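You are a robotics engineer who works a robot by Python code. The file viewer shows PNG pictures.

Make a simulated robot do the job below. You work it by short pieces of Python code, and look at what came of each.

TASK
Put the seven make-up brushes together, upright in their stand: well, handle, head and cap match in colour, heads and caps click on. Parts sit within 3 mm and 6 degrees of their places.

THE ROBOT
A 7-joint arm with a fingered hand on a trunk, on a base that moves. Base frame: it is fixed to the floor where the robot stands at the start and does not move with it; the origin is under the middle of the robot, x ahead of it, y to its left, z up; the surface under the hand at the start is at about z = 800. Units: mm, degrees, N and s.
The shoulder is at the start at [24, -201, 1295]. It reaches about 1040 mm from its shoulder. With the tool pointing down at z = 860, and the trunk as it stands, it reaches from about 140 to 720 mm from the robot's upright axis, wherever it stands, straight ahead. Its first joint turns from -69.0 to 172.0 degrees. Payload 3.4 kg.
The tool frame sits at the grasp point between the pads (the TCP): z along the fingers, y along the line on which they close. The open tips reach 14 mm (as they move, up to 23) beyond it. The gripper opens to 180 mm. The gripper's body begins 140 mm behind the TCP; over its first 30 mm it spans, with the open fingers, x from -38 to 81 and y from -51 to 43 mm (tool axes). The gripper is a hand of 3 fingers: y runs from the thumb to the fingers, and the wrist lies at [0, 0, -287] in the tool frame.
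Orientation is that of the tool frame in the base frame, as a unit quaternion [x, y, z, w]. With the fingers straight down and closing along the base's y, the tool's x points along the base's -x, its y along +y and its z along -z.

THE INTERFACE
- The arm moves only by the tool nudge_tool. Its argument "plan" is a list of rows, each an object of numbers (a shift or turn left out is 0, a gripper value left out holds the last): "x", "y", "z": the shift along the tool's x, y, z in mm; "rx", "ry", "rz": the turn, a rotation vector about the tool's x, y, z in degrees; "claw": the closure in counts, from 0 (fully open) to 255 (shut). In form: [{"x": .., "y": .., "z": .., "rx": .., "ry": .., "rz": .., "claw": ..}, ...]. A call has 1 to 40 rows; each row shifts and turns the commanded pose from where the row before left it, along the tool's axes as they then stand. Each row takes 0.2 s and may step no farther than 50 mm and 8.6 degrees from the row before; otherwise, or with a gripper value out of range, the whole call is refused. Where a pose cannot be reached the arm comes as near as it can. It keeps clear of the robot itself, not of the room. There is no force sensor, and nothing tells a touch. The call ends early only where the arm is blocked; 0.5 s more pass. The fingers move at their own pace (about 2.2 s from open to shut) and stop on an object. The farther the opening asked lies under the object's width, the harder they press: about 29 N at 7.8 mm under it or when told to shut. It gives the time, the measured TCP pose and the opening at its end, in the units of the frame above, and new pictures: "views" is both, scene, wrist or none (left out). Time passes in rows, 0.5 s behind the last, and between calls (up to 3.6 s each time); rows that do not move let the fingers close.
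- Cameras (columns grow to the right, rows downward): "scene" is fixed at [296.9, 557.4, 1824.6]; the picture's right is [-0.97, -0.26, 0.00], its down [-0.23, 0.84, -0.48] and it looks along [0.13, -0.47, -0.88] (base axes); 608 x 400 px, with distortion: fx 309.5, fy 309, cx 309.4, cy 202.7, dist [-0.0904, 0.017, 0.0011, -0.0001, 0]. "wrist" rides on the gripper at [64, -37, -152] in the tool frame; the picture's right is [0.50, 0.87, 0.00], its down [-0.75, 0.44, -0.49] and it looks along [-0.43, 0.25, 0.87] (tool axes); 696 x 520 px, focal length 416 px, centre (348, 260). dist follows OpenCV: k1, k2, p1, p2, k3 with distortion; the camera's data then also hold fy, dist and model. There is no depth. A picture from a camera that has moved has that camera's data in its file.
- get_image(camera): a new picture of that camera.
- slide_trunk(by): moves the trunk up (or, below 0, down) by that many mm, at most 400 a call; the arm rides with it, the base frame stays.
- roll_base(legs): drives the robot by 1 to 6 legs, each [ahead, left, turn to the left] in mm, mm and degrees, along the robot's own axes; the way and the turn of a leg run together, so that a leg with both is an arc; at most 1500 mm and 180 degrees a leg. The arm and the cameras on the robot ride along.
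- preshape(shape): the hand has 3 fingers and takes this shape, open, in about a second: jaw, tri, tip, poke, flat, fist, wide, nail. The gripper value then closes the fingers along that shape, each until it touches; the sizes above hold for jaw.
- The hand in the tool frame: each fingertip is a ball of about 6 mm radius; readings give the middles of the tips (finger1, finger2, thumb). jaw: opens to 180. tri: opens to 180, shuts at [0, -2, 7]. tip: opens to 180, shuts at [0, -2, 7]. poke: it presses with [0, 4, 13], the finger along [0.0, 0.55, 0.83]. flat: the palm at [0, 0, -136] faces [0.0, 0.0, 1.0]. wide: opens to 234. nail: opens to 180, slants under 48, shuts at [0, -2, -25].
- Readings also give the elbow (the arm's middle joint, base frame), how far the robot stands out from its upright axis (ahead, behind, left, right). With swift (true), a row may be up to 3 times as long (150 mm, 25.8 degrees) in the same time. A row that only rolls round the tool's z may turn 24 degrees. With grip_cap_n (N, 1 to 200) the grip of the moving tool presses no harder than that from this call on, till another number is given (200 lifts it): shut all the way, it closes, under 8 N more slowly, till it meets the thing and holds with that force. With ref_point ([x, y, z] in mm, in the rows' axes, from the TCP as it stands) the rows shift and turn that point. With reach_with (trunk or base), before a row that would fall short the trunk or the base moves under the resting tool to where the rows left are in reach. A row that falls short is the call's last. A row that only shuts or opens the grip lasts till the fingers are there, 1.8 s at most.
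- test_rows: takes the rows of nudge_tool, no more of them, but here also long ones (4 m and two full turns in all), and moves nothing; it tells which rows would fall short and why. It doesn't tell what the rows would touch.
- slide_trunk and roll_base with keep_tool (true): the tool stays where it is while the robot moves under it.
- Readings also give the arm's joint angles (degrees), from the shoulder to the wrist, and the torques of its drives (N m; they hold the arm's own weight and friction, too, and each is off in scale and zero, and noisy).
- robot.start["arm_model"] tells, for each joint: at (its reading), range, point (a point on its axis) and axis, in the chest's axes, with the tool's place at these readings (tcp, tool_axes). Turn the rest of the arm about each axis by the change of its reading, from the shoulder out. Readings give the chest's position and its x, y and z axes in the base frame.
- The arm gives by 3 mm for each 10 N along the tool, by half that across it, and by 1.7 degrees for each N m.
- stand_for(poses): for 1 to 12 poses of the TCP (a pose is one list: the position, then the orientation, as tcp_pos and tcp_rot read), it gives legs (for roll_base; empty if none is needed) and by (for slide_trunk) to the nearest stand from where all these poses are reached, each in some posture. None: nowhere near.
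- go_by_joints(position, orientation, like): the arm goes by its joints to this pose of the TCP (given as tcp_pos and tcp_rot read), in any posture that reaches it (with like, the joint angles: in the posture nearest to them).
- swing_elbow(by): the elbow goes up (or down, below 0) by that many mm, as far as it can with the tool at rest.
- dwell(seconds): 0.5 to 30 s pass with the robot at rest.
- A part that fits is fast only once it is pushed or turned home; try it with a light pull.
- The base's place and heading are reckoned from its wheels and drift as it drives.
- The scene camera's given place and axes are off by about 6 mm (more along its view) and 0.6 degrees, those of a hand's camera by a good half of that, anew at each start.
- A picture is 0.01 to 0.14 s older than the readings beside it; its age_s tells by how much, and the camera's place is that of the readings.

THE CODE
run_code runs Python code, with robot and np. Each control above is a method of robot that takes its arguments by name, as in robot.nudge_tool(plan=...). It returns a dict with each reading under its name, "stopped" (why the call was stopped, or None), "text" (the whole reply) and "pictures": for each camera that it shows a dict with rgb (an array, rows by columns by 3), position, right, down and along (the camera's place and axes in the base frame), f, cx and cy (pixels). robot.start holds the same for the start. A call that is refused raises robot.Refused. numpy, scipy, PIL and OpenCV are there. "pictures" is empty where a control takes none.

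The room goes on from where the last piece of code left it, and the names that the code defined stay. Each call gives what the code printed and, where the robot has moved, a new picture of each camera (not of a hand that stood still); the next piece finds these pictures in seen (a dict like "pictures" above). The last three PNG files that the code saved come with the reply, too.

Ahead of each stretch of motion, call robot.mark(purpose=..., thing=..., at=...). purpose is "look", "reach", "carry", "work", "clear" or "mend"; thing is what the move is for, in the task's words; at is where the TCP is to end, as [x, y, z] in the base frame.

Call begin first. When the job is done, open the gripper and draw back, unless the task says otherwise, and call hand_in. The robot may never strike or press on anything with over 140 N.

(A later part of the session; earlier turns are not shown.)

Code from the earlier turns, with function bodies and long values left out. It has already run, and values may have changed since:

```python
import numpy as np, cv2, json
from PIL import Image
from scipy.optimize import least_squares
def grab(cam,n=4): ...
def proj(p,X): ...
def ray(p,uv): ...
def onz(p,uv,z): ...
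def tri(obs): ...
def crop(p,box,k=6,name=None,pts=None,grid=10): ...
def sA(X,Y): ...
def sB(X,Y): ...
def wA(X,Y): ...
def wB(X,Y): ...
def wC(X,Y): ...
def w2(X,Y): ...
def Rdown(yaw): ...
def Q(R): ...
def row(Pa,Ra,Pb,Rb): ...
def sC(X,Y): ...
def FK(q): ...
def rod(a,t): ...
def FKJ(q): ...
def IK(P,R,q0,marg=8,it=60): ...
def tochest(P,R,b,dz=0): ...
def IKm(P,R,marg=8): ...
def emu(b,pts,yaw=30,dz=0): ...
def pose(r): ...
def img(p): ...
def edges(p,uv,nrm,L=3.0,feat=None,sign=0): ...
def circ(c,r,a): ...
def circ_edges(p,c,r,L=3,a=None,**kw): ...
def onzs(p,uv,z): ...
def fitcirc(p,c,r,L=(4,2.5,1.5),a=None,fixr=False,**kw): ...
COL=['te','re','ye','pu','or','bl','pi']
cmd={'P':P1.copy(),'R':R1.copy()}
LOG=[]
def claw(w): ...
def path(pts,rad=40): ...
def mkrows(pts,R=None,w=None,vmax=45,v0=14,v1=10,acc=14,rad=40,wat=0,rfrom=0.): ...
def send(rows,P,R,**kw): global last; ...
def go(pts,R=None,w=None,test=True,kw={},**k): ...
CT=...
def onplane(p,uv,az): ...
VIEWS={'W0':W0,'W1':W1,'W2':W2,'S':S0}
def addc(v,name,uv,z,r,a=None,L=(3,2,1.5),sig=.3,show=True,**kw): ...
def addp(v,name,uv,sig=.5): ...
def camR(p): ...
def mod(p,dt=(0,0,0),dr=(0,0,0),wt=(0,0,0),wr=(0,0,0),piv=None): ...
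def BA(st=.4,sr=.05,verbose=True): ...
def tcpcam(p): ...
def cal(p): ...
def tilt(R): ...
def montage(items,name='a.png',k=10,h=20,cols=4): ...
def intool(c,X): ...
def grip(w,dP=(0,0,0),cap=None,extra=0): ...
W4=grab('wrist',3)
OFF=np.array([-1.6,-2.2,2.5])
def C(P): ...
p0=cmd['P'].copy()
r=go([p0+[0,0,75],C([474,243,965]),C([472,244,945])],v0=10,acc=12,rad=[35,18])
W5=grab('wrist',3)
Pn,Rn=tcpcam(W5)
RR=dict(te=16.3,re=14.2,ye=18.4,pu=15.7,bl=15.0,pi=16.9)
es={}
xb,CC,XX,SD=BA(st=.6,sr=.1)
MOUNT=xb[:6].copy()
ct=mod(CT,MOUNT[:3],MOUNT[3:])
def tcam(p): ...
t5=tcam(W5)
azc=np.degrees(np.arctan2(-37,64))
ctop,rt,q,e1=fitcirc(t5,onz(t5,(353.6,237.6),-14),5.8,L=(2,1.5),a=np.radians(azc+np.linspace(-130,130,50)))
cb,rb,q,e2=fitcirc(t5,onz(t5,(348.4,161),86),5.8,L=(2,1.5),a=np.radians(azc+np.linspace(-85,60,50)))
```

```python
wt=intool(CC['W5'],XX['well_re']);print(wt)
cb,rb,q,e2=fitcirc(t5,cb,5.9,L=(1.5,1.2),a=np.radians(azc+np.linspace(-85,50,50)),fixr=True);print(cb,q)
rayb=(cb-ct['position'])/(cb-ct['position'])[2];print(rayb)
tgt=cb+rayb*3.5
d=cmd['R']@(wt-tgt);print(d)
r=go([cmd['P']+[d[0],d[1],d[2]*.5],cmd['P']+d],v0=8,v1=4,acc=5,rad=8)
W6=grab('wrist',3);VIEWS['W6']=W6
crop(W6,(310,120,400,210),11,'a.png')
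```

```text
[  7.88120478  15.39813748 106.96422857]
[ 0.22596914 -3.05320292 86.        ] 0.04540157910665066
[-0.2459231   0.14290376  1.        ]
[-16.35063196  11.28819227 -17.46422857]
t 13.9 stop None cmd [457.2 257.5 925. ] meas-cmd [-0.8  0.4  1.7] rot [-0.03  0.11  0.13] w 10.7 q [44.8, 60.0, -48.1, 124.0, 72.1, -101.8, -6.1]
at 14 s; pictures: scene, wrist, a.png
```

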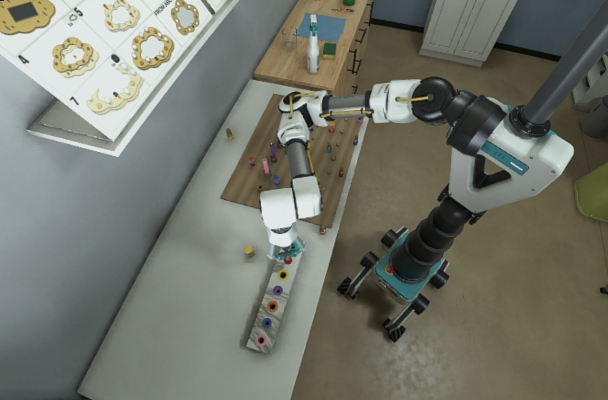

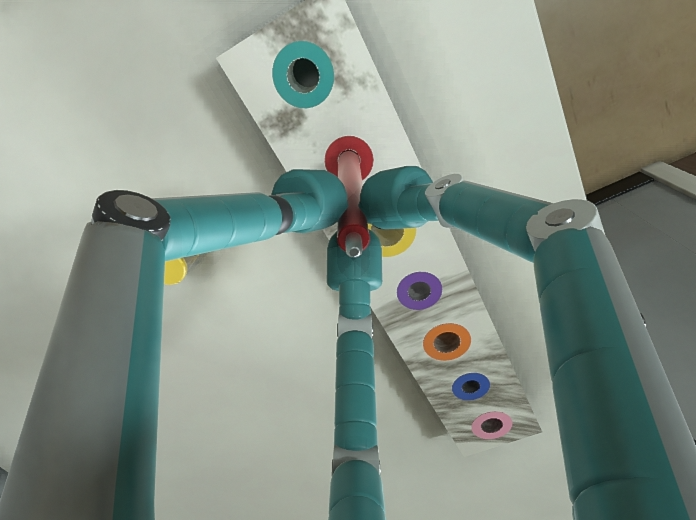

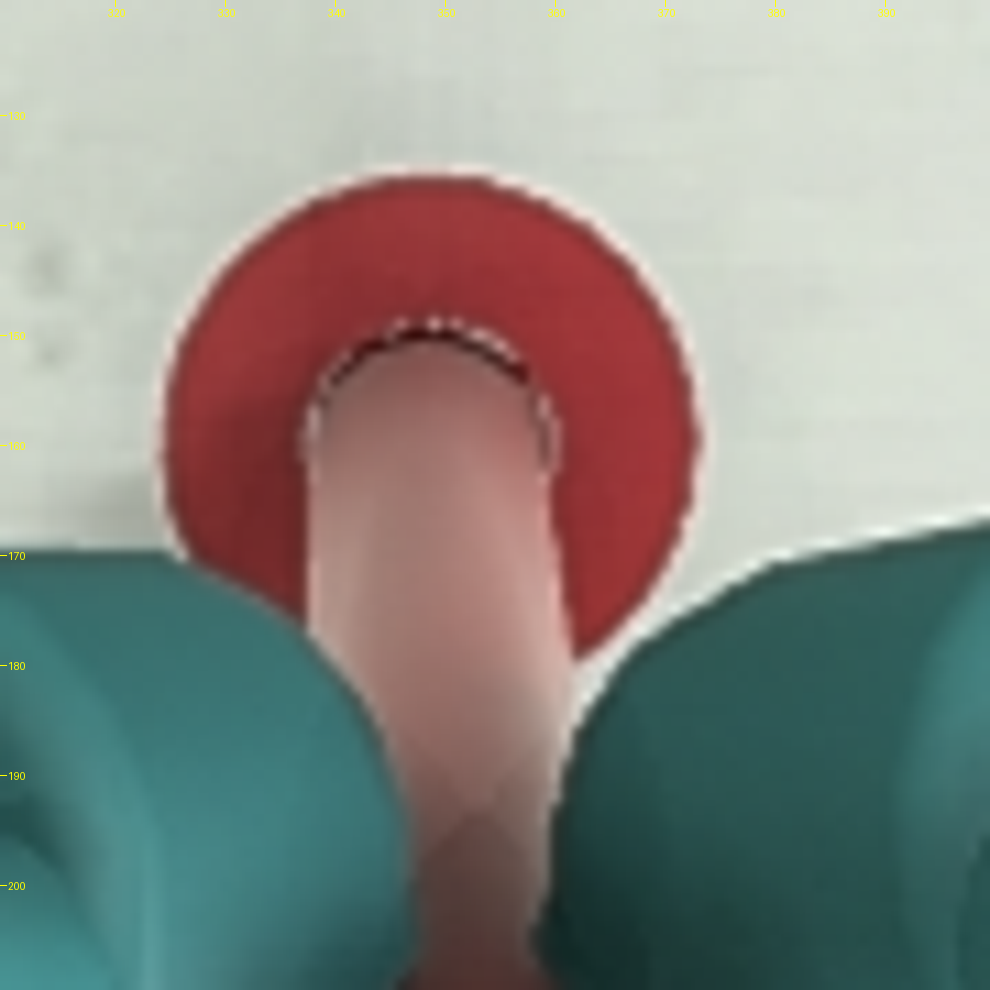

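```python
for k,uv,a in [('te',(303,74),None),('re',(348.6,160),np.radians(np.linspace(140,340,50))),('pu',(419,291),None),('or',(447,341),None),('bl',(470,386),None),('pi',(491,425),None)]:
    es[k]=addc('W6','well_'+k,uv,838,RR[k],a=a,sig=.2)
xb,CC,XX,SD=BA(st=.6,sr=.1)
wt=intool(CC['W6'],XX['well_re']);print(wt,tgt)
tgt=cb+rayb*(wt[2]-9-cb[2])
d=cmd['R']@(wt-tgt);print(d)
d0=cmd['R']@(wt-(cb+rayb*(wt[2]-1-cb[2])))
rows=[row(cmd['P'],cmd['R'],cmd['P']+d0,cmd['R'])]+[row(cmd['P'],cmd['R'],cmd['P']+(d-d0)/3,cmd['R'])]*3
r=send(rows,cmd['P']+d,cmd['R'])
W7=grab('wrist',3)
crop(W7,(300,120,410,270),7,'a.png')
```

```text
W6 well_te [302.75  75.37] [451.45 200.78 838.  ] r 16.34 q 0.04
W6 well_re [348.6  160.21] [453.14 252.35 838.  ] r 14.18 q 0.05
W6 well_pu [419.03 290.91] [456.65 355.91 838.  ] r 15.75 q 0.1
W6 well_or [446.52 341.91] [458.39 407.5  838.  ] r 17.83 q 0.09
W6 well_bl [470.46 386.38] [460.17 459.49 838.  ] r 15.09 q 0.09
W6 well_pi [491.39 425.14] [461.9  511.39 838.  ] r 17.3 q 0.19
mount [-2.59  4.16  1.89  0.2  -0.02 -0.07] sd [0.72 0.72 2.12 0.14 0.17 0.15]
scene [-1.66 -4.37 -1.38  0.06  0.04  0.68] groups [ 1.41 -2.26 -0.37] cost 20.6
W0 [ 0.01 -0.01  0.09  0.05  0.05 -0.  ] rms 0.22
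W1 [-0.31 -0.33  0.39 -0.02  0.08 -0.01] rms 0.13
W2 [-0.02  0.16 -0.63  0.01  0.02  0.05] rms 0.19
W3 [ 0.04  0.29  0.17 -0.02 -0.11 -0.07] rms 0.19
W5 [ 0.41  0.38  0.1   0.01 -0.05  0.02] rms 0.04
W6 [-0.12 -0.49 -0.19 -0.04  0.02  0.02] rms 0.02
[-0.25465245 -2.64006603 90.01678372] [-0.63476173 -2.55303977 89.5       ]
[ 0.91490565  1.82755614 -9.        ]
t 15.1 stop None cmd [458.2 259.3 916. ] meas-cmd [-2.7 -0.9  2. ] rot [-0.03  0.11  0.13] w 10.7 q [44.1, 59.7, -48.6, 123.5, 71.0, -100.9, -6.4]
at 15 s; pictures: scene, wrist, a.png
```

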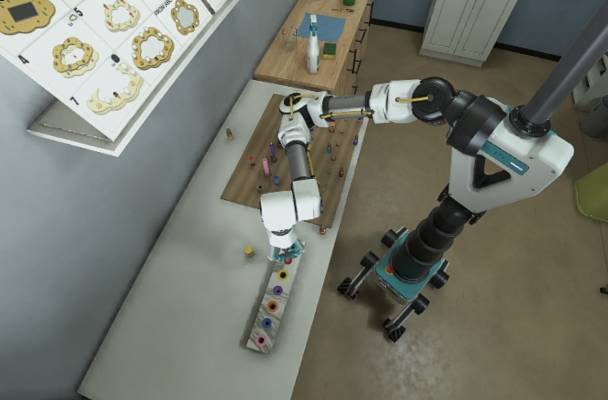

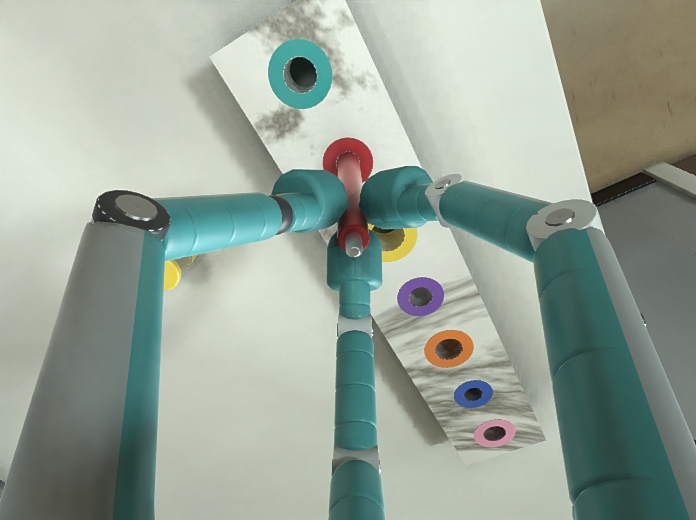

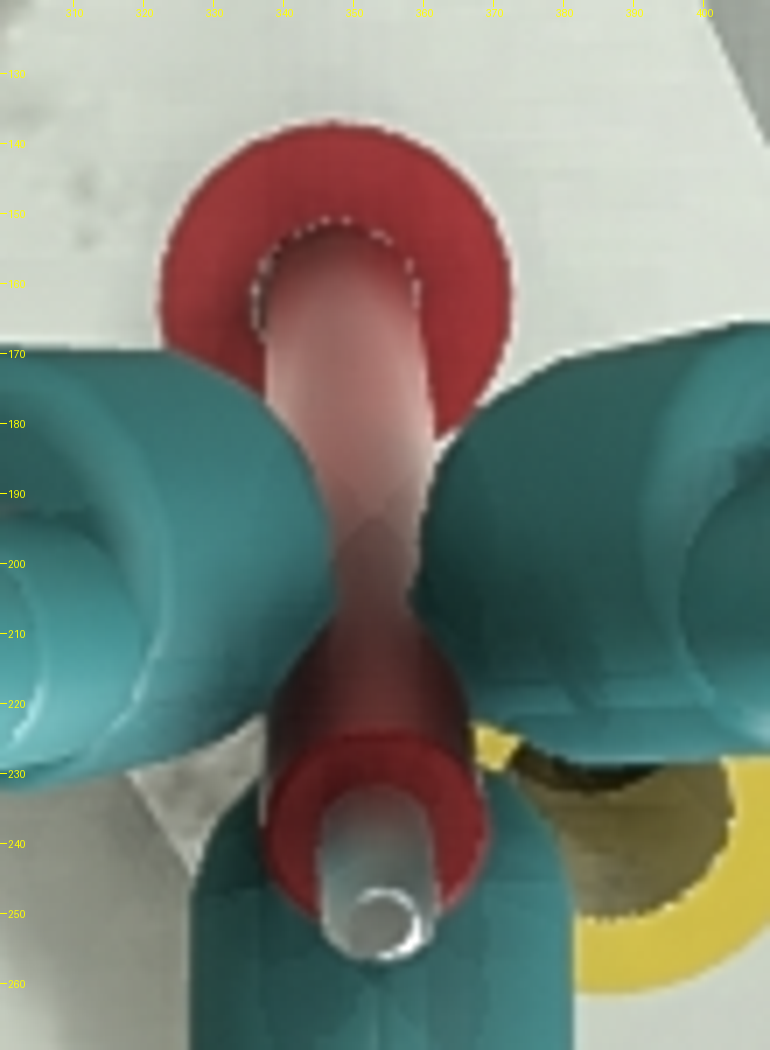

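```python
def standview(p,keys=COL,skip=None,verbose=False):
    """camera pose from the well rings (stand model XX), with the reading as prior"""
    c=cal(p)
    for it,L in enumerate([(5,3),(2,1.5)]):
        U=[];X=[]
        for k in keys:
            u=proj(c,XX['well_'+k])[0]
            if not(25<u[0]<670 and 25<u[1]<495):continue
            cc,rr,q,e=fitcirc(c,XX['well_'+k],RR[k],L=L,fixr=True)
            res=np.abs(np.hypot(*(onzs(c,e,cc[2])-cc)[:,:2].T)-RR[k]);fr=(res<.4).mean()
            if verbose and it:print(k,round(fr,2),(cc-XX['well_'+k]).round(2))
            if fr>.42:U.append(proj(c,cc)[0]);X.append(XX['well_'+k])
        c0=cal(p)
        f=lambda d:np.r_[((proj(mod(c0,d[:3],d[3:]),X)-U)/.15).ravel(),d[:3]/.7,d[3:]/.1]
        o=least_squares(f,np.zeros(6),loss='soft_l1',f_scale=2);c=mod(c0,o.x[:3],o.x[3:])
    return c,len(U),o.x
def toolof(c):
    R=camR(c)@camR(ct).T;return c['position']-R@ct['position'],R
MOUNT=xb[:6].copy();ct=mod(CT,MOUNT[:3],MOUNT[3:])
for nm,p,cm in [('W5',W5,LOG[-3][0]),('W6',W6,LOG[-2][0]),('W7',W7,LOG[-1][0])]:
    c,n,dx=standview(p);Pt,Rt=toolof(c);print(nm,n,dx.round(2),Pt.round(2),(Pt-cm).round(2),tilt(Rt),intool(c,XX['well_re']).round(2))
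wt=intool(c,XX['well_re'])
d=cmd['R']@(wt-np.array([.4,-2.0,wt[2]-15]));print(d)
r=go([cmd['P']+d],v0=4,v1=4,acc=2,vmax=6)
W8=grab('wrist',3)
c,n,dx=standview(W8);Pt,Rt=toolof(c);print(n,dx.round(2),Pt.round(2),(Pt-cmd['P']).round(2),tilt(Rt),intool(c,XX['well_re']).round(2))
crop(W8,(300,120,410,270),7,'a.png')
```

```text
W5 7 [-0.09  0.83  0.17  0.03 -0.05 -0.04] [472.07 244.61 943.53] [-1.53 -1.59  1.03] [-0.12 -0.13] [  7.74  15.52 107.36]
W6 7 [-0.12 -0.48 -0.01  0.05 -0.01 -0.01] [456.05 256.35 926.12] [-1.2  -1.14  1.09] [-0.12 -0.16] [-0.26 -2.63 89.95]
W7 7 [-0.2   0.33  0.06  0.05 -0.06 -0.  ] [456.02 257.53 916.93] [-2.14 -1.79  0.89] [-0.11 -0.1 ] [ 0.39 -3.75 80.76]
[  0.8835639   -1.51536659 -15.        ]
t 16.3 stop None cmd [459.  257.8 901. ] meas-cmd [-3.2 -1.   2.5] rot [-0.03  0.11  0.13] w 10.6 q [42.8, 59.8, -49.3, 122.9, 69.5, -99.3, -7.0]
7 [-0.09 -0.22  0.07  0.02 -0.01 -0.  ] [456.95 255.91 902.63] [-2.1  -1.89  1.6 ] [-0.13 -0.19] [ 0.36 -1.81 66.46]
at 16 s; pictures: scene, wrist, a.png
```

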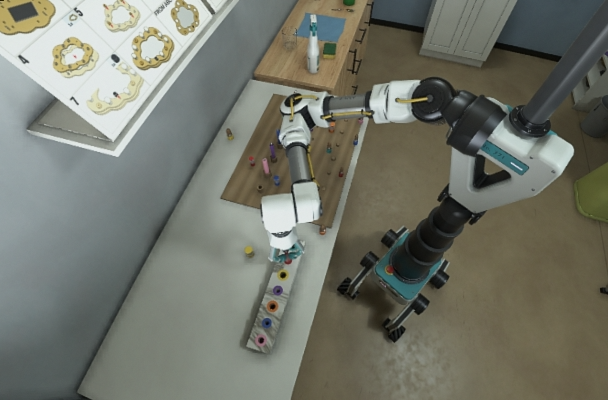

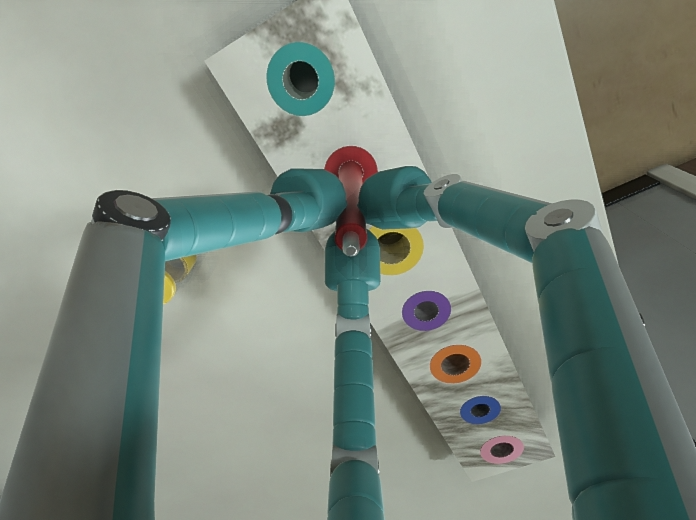

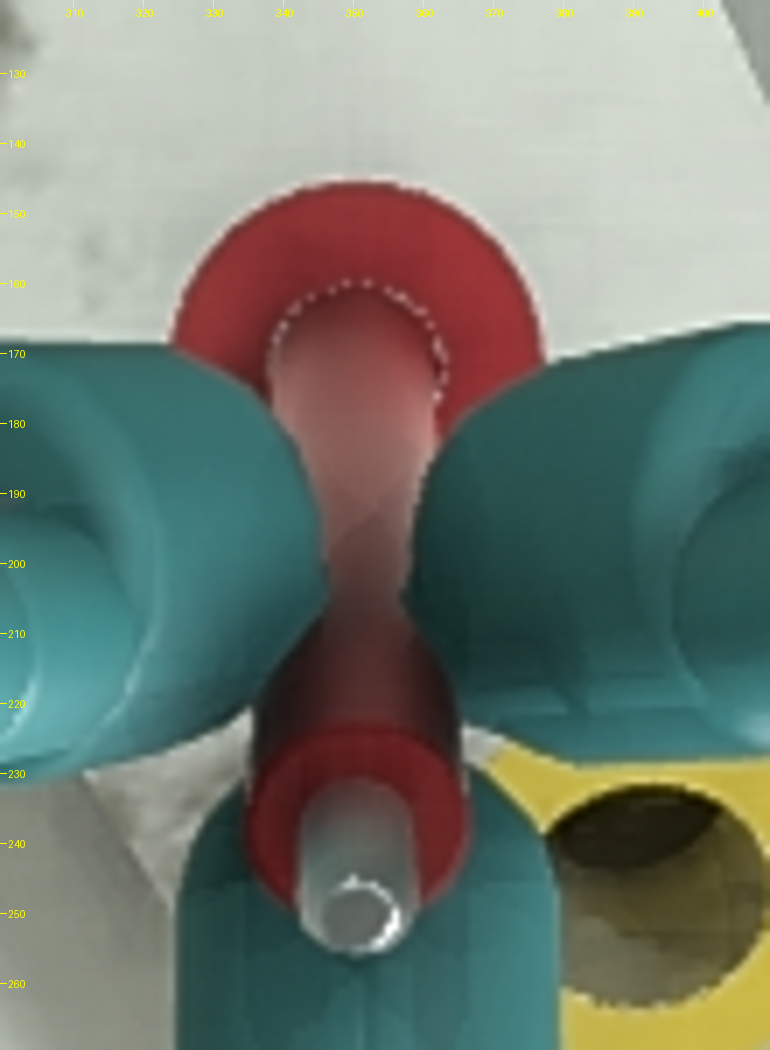

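```python
c8=c
ims=[]
for k,rh in [('te',8.35),('ye',10.45)]:
    pts=np.concatenate([proj(c8,circ(XX['well_'+k]-[0,0,dz],rh,np.linspace(0,2*np.pi,40))) for dz in (0,20,25,30)])
    ims.append((W8,proj(c8,XX['well_'+k])[0],pts))
montage(ims,k=14,h=25)
# stand foot
for uv in [(205.5,61.5)]: print(onz(c8,uv,XX['well_te'][2]))
```

```text
[490.3373344  172.70144351 836.31563896]
at 16 s; pictures: a.png
```

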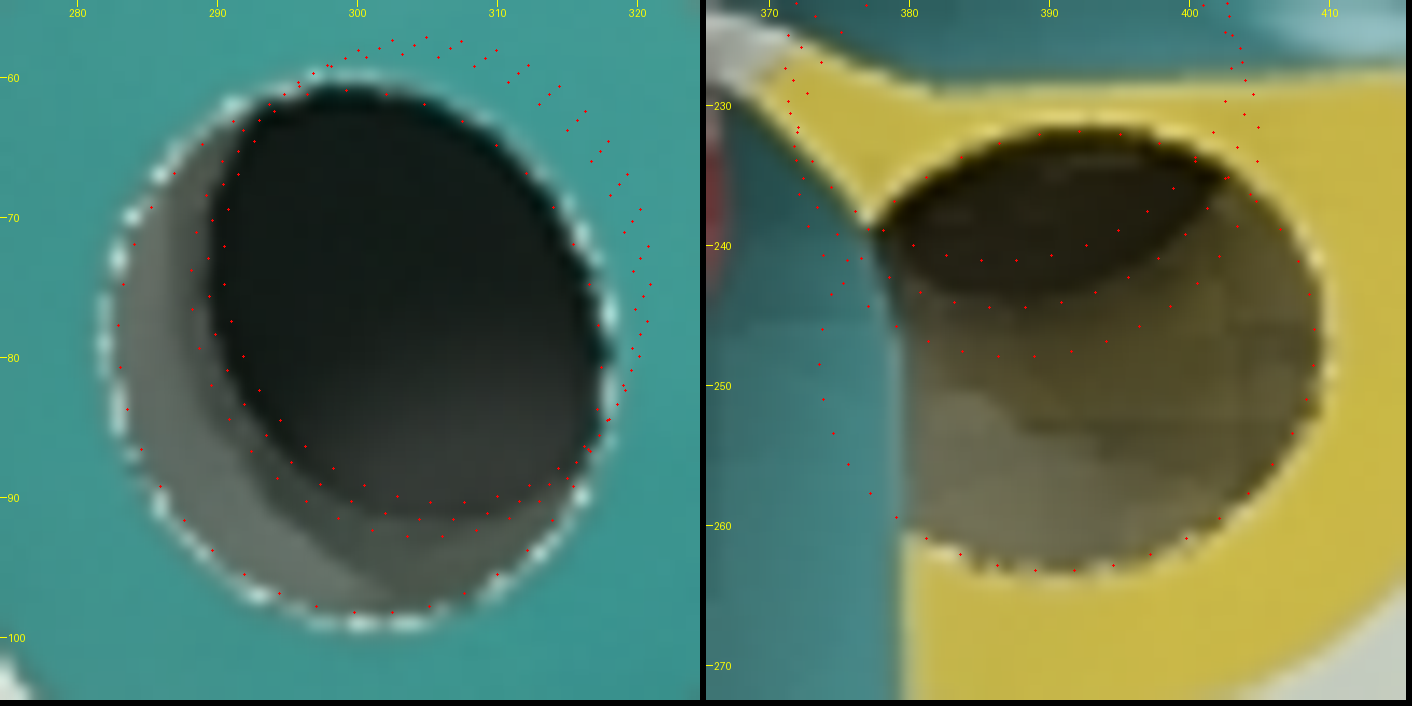

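```python
d=cmd['R']@np.array([-.3,-.6,7.3])
r=go([cmd['P']+d],v0=4,v1=3,acc=2,vmax=5)
W9=grab('wrist',2)
c,n,dx=standview(W9);Pt,Rt=toolof(c);print(n,dx.round(2),Pt.round(2),(Pt-cmd['P']).round(2),tilt(Rt),intool(c,XX['well_re']).round(2))
robot.mark(purpose='clear',thing='red handle',at=[float(v) for v in Pt])
r=grip(40)
W10=grab('wrist',3)
c,n,dx=standview(W10);Pt,Rt=toolof(c);print(n,dx.round(2),Pt.round(2),(Pt-cmd['P']).round(2),tilt(Rt),intool(c,XX['well_re']).round(2))
crop(W9,(300,120,410,270),7,'a.png');crop(W10,(300,120,410,270),7,'b.png')
```

```text
t 18.0 stop None cmd [459.6 257.4 893.7] meas-cmd [-2.7 -0.2  3.7] rot [0.   0.   0.13] w 10.4 q [42.1, 59.7, -49.6, 122.5, 68.7, -98.5, -7.4]
6 [ 0.15 -0.26  1.18  0.04 -0.03  0.05] [457.6  256.01 895.72] [-2.01 -1.42  1.98] [-0.09 -0.07] [ 1.09 -1.68 59.55]
t 19.6 stop None cmd [459.6 257.4 893.7] meas-cmd [-2.  -0.6  3. ] rot [-0.03  0.11  0.13] w 39.8 q [42.0, 59.9, -49.6, 122.4, 68.7, -98.4, -7.5]
tips [[22.6, 13.8, 7.2], [-22.7, 12.9, 7.3], [0.4, -26.2, 8.0]]
7 [-0.26 -0.25 -0.    0.09 -0.08  0.02] [458.39 255.04 894.54] [-1.22 -2.39  0.81] [-0.08 -0.17] [ 1.25 -0.35 58.37]
at 20 s; pictures: scene, wrist, a.png, b.png
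```

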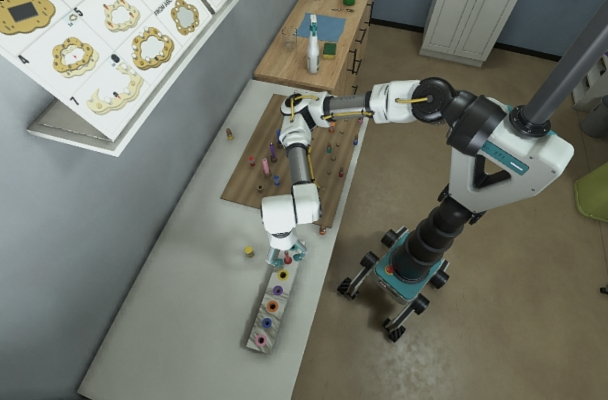

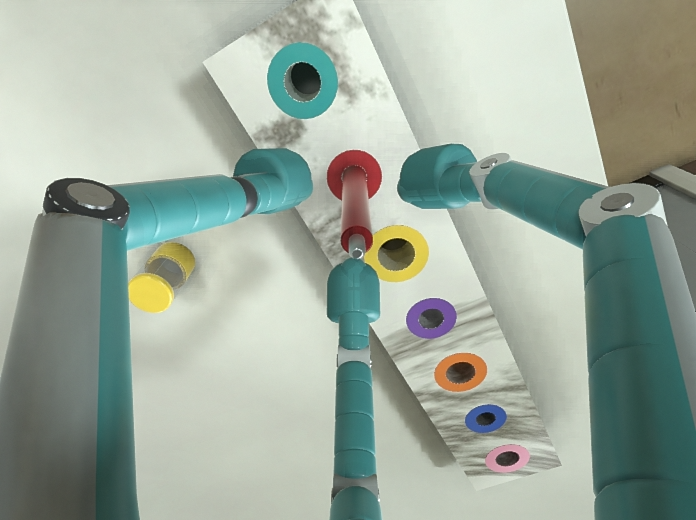

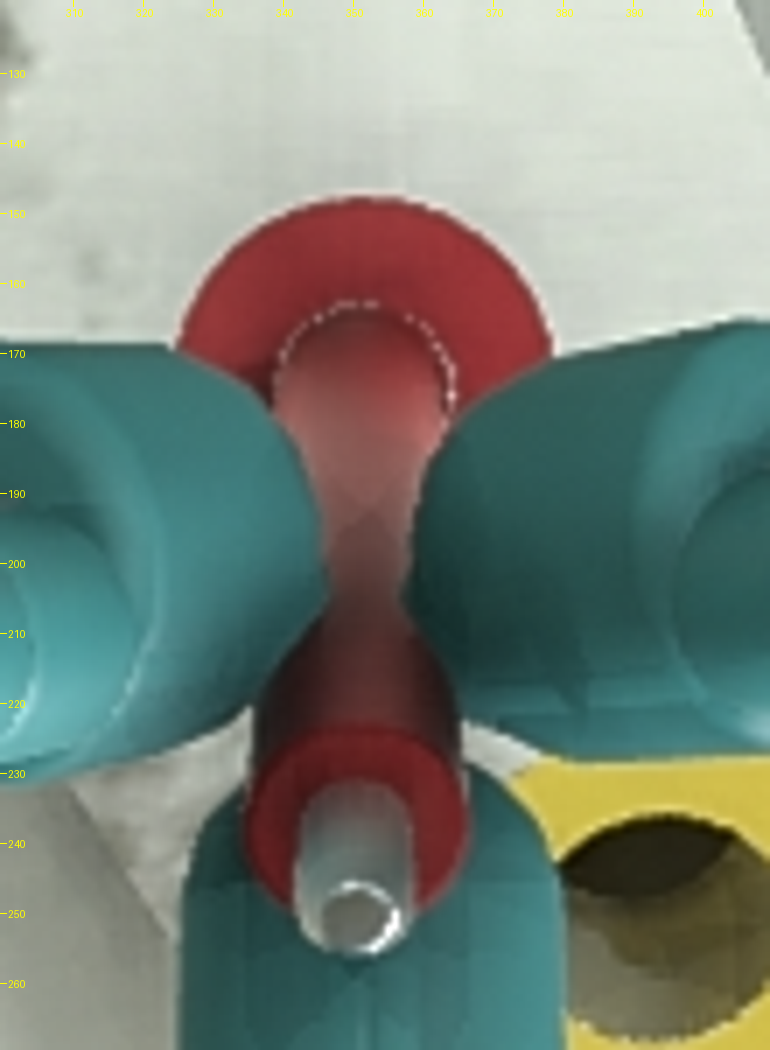

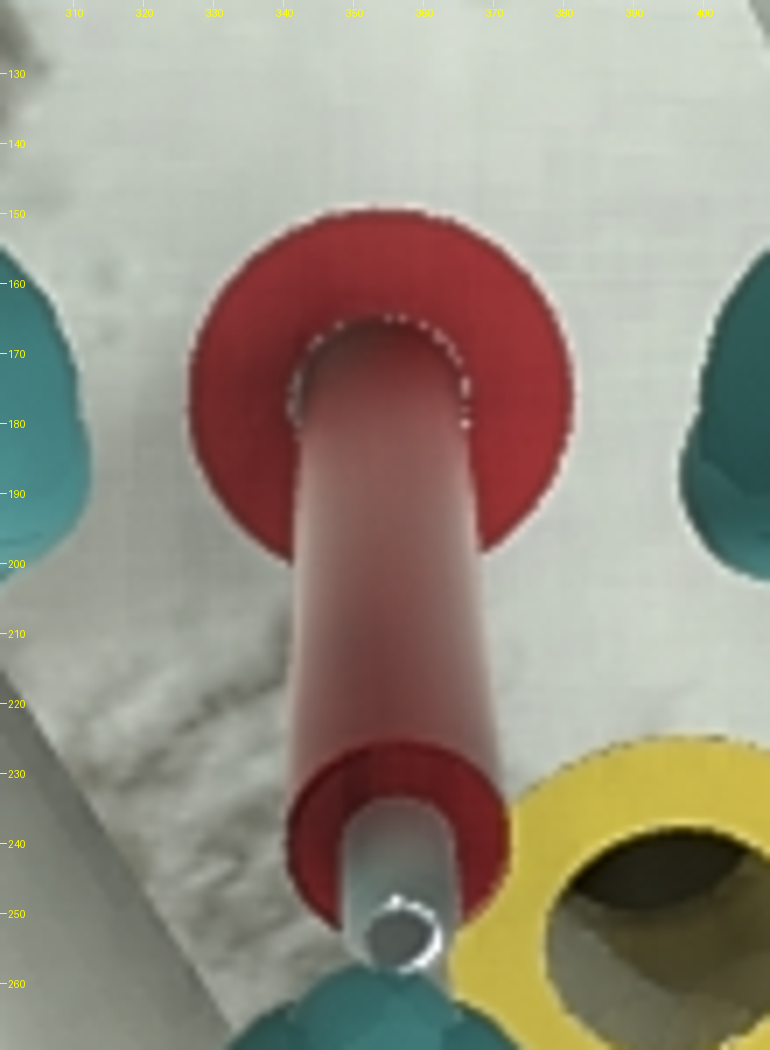

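```python
OFF=np.array([-1.6,-1.9,1.3]);GC=np.array([.7,-1.1]);ZTOP=908.8
RH=dict(re=5.85,pi=8.6,pu=7.3,bl=6.5,te=7.9,ye=10.0);RH['or']=9.4
HP={k:XX['stud_'+k].copy() for k in ['re','pi','pu','bl','ye','or']};HP['te']=(HP['bl']+HP['ye'])/2
print({k:v.round(1) for k,v in HP.items()})
def fl(v): return [float(round(x,1)) for x in v]
def now(p=None):
    return cmd['P']+OFF
def bestcam(p):
    """calibrated camera, its place blended with the commanded pose"""
    c=cal(p);Pt,Rt=toolof(c);q=dict(c);q['position']=c['position']+.4*(cmd['P']+OFF-Pt);return q
def meas_handle(k,p):
    c=bestcam(p);a=np.radians(240+np.linspace(-125,125,60))
    cc,rr,q,e=fitcirc(c,[HP[k][0],HP[k][1],ZTOP],RH[k],L=(7,4,2,1.5),a=a)
    t=intool(c,cc);print(k,'top',cc.round(2),'r',round(rr,2),'q',round(q,2),'tool',t.round(2))
    u=proj(c,cc)[0];montage([(p,u,e)],k=10,h=35)
    return cc,t
def to_handle(k,via=None):
    robot.mark(purpose='reach',thing=NAME[k]+' handle',at=fl([HP[k][0],HP[k][1],895]))
    p0=cmd['P'].copy();g=cmd['R']@np.r_[GC,0]
    tg=C([HP[k][0],HP[k][1],962])-g
    pts=[[p0[0],p0[1],C([0,0,985])[2]]]+([C(v) for v in via] if via else [])+[tg]
    return go(pts,w=44,v0=16,acc=15,vmax=48,v1=12,rad=[28]+[90]*(len(pts)-2))
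NAME=dict(te='teal',re='red',ye='yellow',pu='purple',bl='blue',pi='pink');NAME['or']='orange'
r=to_handle('pi')
Wp=grab('wrist',3);cc,t=meas_handle('pi',Wp)
```

```text
{'re': array([642.5,   3.8, 918.1]), 'pi': array([639.5, -71.3, 917.8]), 'pu': array([ 636.3, -146. ,  918.1]), 'bl': array([ 634.3, -220.6,  917.1]), 'ye': array([ 629.6, -370.4,  916.7]), 'or': array([ 625.3, -445.6,  917.6]), 'te': array([ 632. , -295.5,  916.9])}
t 22.5 stop None cmd [641.2 -68.  960.7] meas-cmd [-2.5 -0.4  1.5] rot [-0.03  0.11  0.13] w 43.4 q [38.5, 114.7, -61.2, 118.9, 98.0, -63.0, -52.4]
pi top [638.88 -71.77 908.8 ] r 8.62 q 0.13 tool [ 1.17 -1.59 52.7 ]
at 23 s; pictures: scene, wrist, a.png
```

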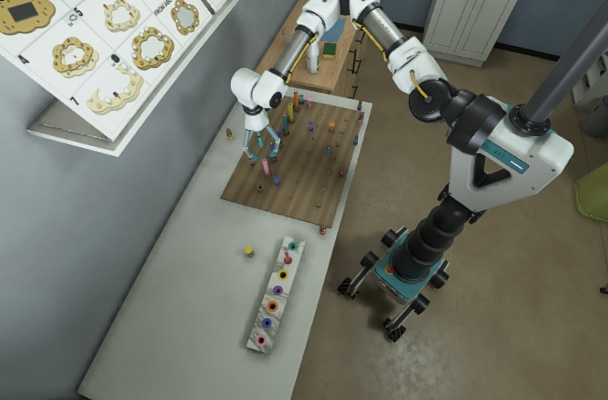

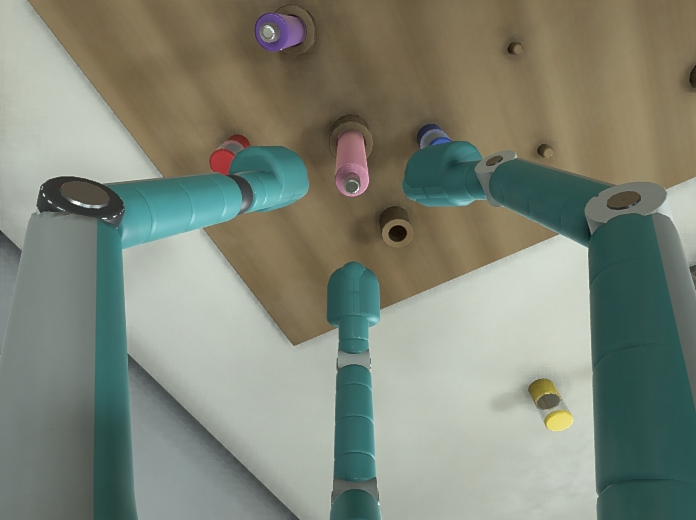

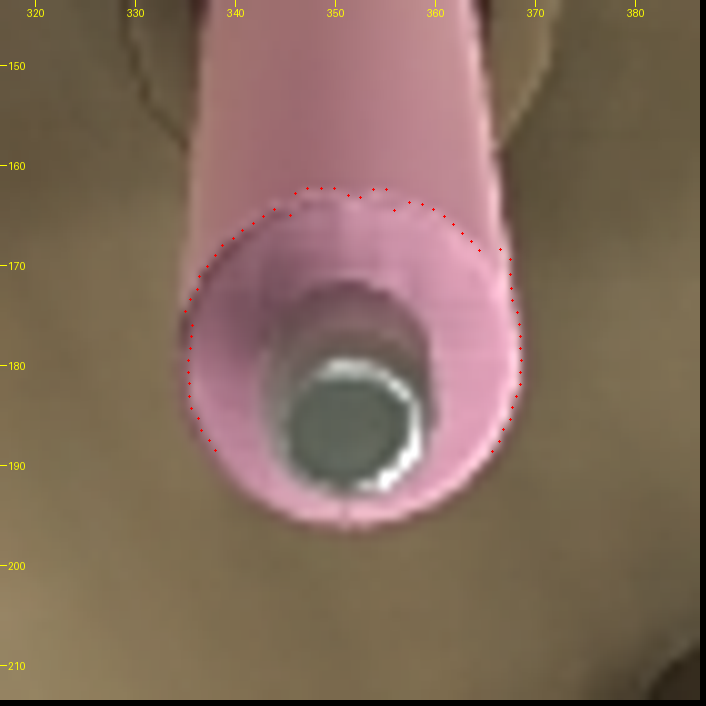

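```python
def take_handle(k,t):
    d=cmd['R']@np.array([t[0]-GC[0],t[1]-GC[1],t[2]+14])
    rows,P,R=mkrows([cmd['P']+[d[0],d[1],-20],cmd['P']+d],vmax=26,v0=14,v1=6,acc=10,rad=12)
    rows+=[{'x':0.},{'claw':255}]
    r=send(rows,P,R,grip_cap_n=15);print(r['fingertips'])
    p=grab('wrist',3);tc=tcam(p)
    c_,r_,q,e=fitcirc(tc,[GC[0],GC[1],-14],RH[k],L=(5,3,1.5),a=np.radians(azc+np.linspace(-125,125,60)));print('top in tool',c_.round(2),round(r_,2),round(q,2))
    crop(p,(300,120,410,280),6,'a.png',pts=e)
    return p,c_
RH['pi']=8.62
Wg,ctop=take_handle('pi',t)
```

```text
t 26.2 stop None cmd [641.  -68.7 894. ] meas-cmd [-2.7 -3.1  1.9] rot [-0.03  0.11  0.13] w 10.8 q [35.1, 110.2, -66.9, 117.1, 91.6, -55.4, -49.7]
[[11.5, 6.7, 6.7], [-13.0, 8.2, 6.9], [0.1, -6.5, 7.0]]
top in tool [  0.99   0.15 -14.  ] 9.3 0.23
at 26 s; pictures: scene, wrist, a.png
```

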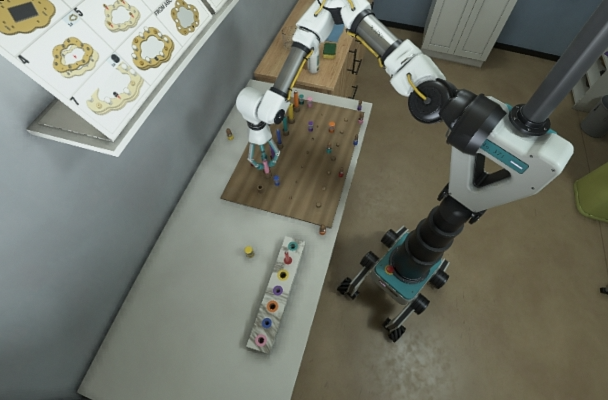

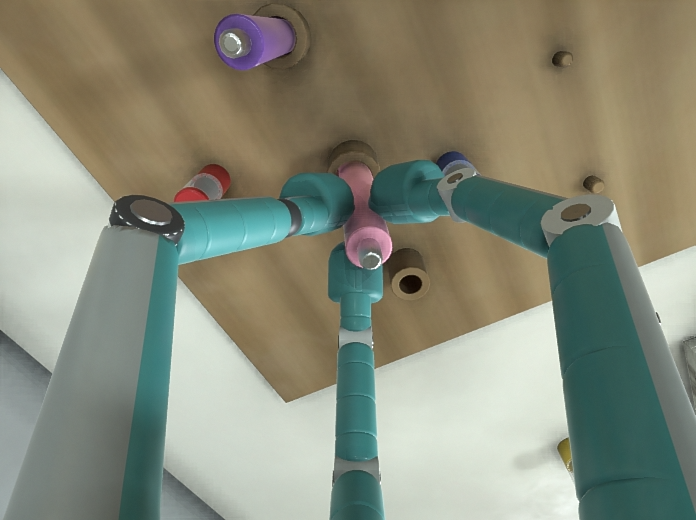

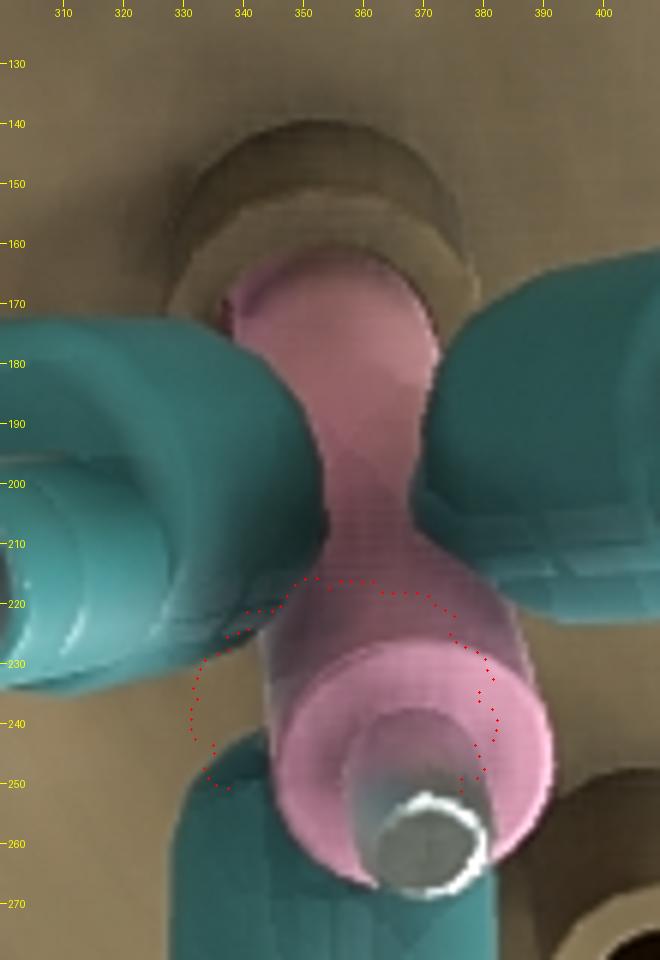

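```python
robot.mark(purpose='mend',thing='pink handle',at=fl(now()))
def ccenter(t):
    t=np.array(t)[:,:2];A=2*(t[1:]-t[0]);b=(t[1:]**2).sum(1)-(t[0]**2).sum();c=np.linalg.solve(A,b);return c.round(1),np.linalg.norm(t[0]-c).round(1)
r=grip(13,cap=200,extra=2);print(ccenter(r['fingertips']))
Wg=grab('wrist',3);crop(Wg,(300,120,410,280),6,'a.png')
print(r['joint torques'])
```

```text
t 27.5 stop None cmd [641.  -68.7 894. ] meas-cmd [-2.4 -1.1  2.3] rot [-0.03  0.11  0.13] w 14.8 q [35.1, 110.1, -66.8, 117.1, 91.7, -55.5, -49.7]
tips [[13.1, 8.0, 7.1], [-14.7, 9.3, 6.9], [0.1, -7.4, 5.9]]
(array([-0.9,  6.6]), np.float64(14.1))
[3.04, 18.27, 8.78, -0.3, -0.65, 0.02, 0.0]
at 28 s; pictures: scene, wrist, a.png
```

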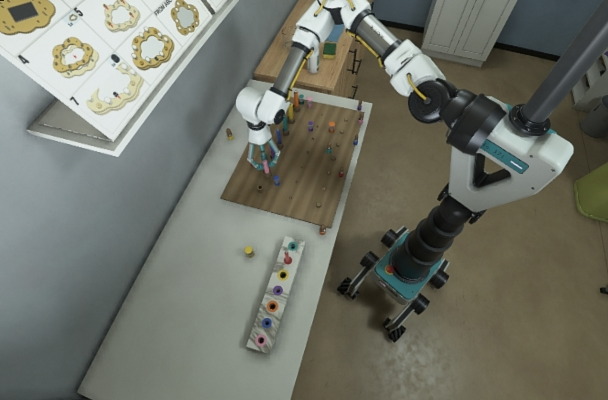

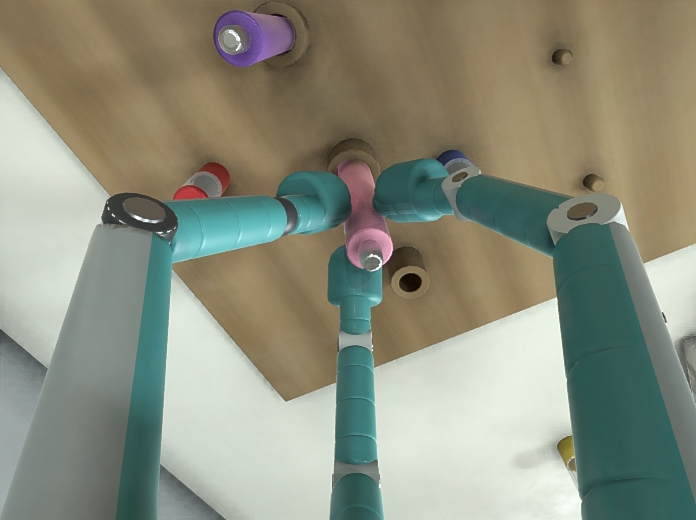

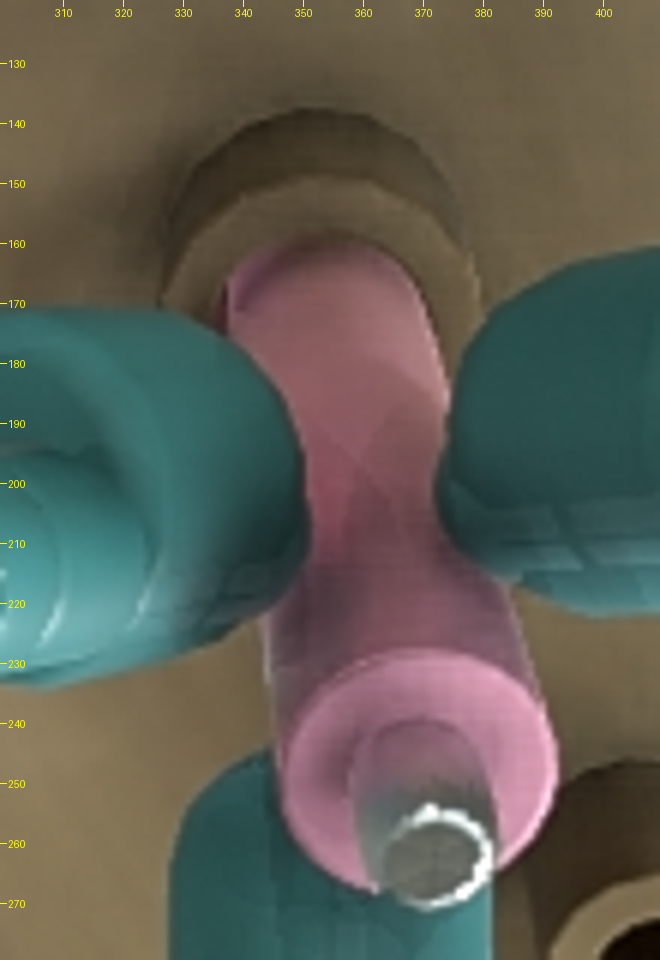

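```python
r=grip(26);print(ccenter(r['fingertips']));Wa=grab('wrist',2)
r=grip(18);print(ccenter(r['fingertips']));Wb=grab('wrist',2)
im=Image.new('RGB',(1330,960));im.paste(crop(Wa,(300,120,410,280),6),(0,0));im.paste(crop(Wb,(300,120,410,280),6),(670,0));im.save('a.png')
```

```text
t 28.6 stop None cmd [641.  -68.7 894. ] meas-cmd [-2.4 -1.2  2.4] rot [-0.03  0.11  0.13] w 27.6 q [35.1, 110.1, -66.8, 117.1, 91.7, -55.5, -49.7]
tips [[17.1, 9.0, 6.7], [-17.8, 11.3, 7.2], [0.3, -19.4, 6.5]]
(array([-1. ,  0.5]), np.float64(20.0))
t 29.7 stop None cmd [641.  -68.7 894. ] meas-cmd [-2.4 -1.2  2.4] rot [-0.03  0.11  0.13] w 18.3 q [35.1, 110.1, -66.8, 117.1, 91.7, -55.5, -49.7]
tips [[11.3, 5.5, 5.0], [-11.5, 7.3, 6.2], [0.6, -12.2, 5.7]]
(array([-0.6,  0.6]), np.float64(12.8))
at 30 s; pictures: scene, wrist, a.png
```

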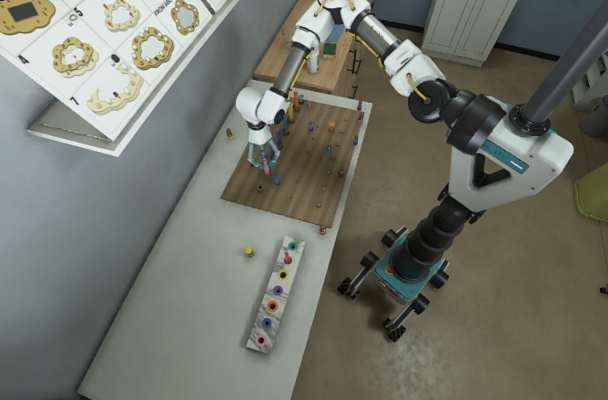

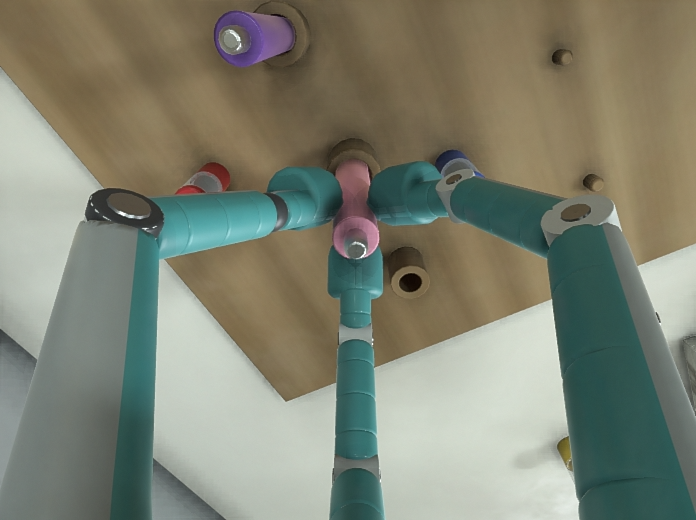

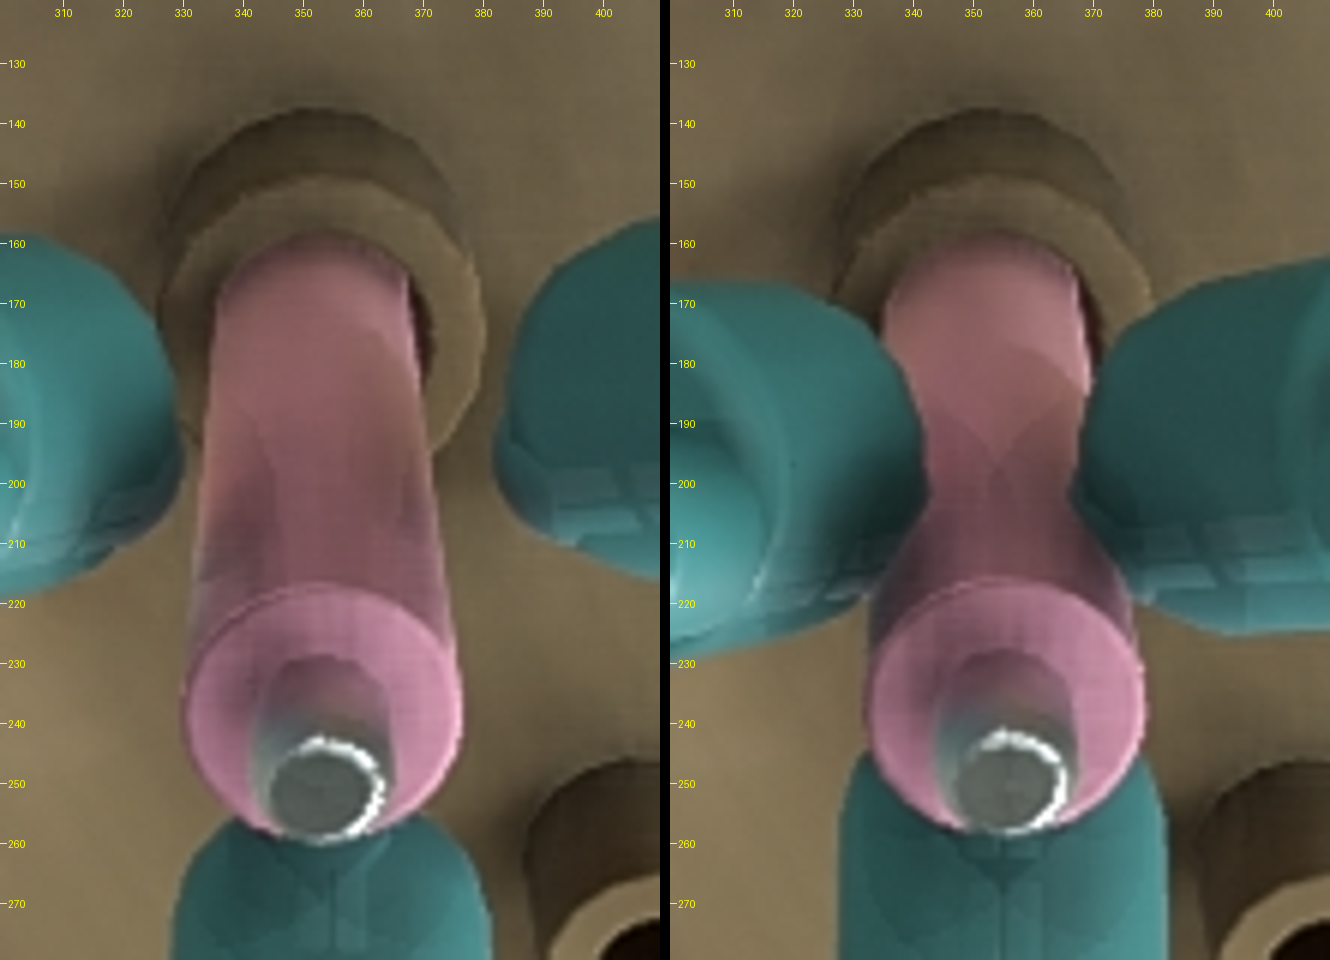

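```python
r=grip(14,extra=1);print(ccenter(r['fingertips']));Wc=grab('wrist',3)
im=Image.new('RGB',(1330,960));im.paste(crop(Wb,(300,120,410,280),6),(0,0));im.paste(crop(Wc,(300,120,410,280),6),(670,0));im.save('a.png')
```

```text
t 30.6 stop None cmd [641.  -68.7 894. ] meas-cmd [-2.4 -1.1  2.3] rot [-0.03  0.11  0.13] w 18.8 q [35.1, 110.1, -66.8, 117.1, 91.7, -55.5, -49.7]
tips [[9.9, 5.3, 6.3], [-11.5, 7.3, 6.2], [0.6, -12.2, 5.7]]
(array([-1.4,  0.1]), np.float64(12.4))
at 31 s; pictures: scene, wrist, a.png
```

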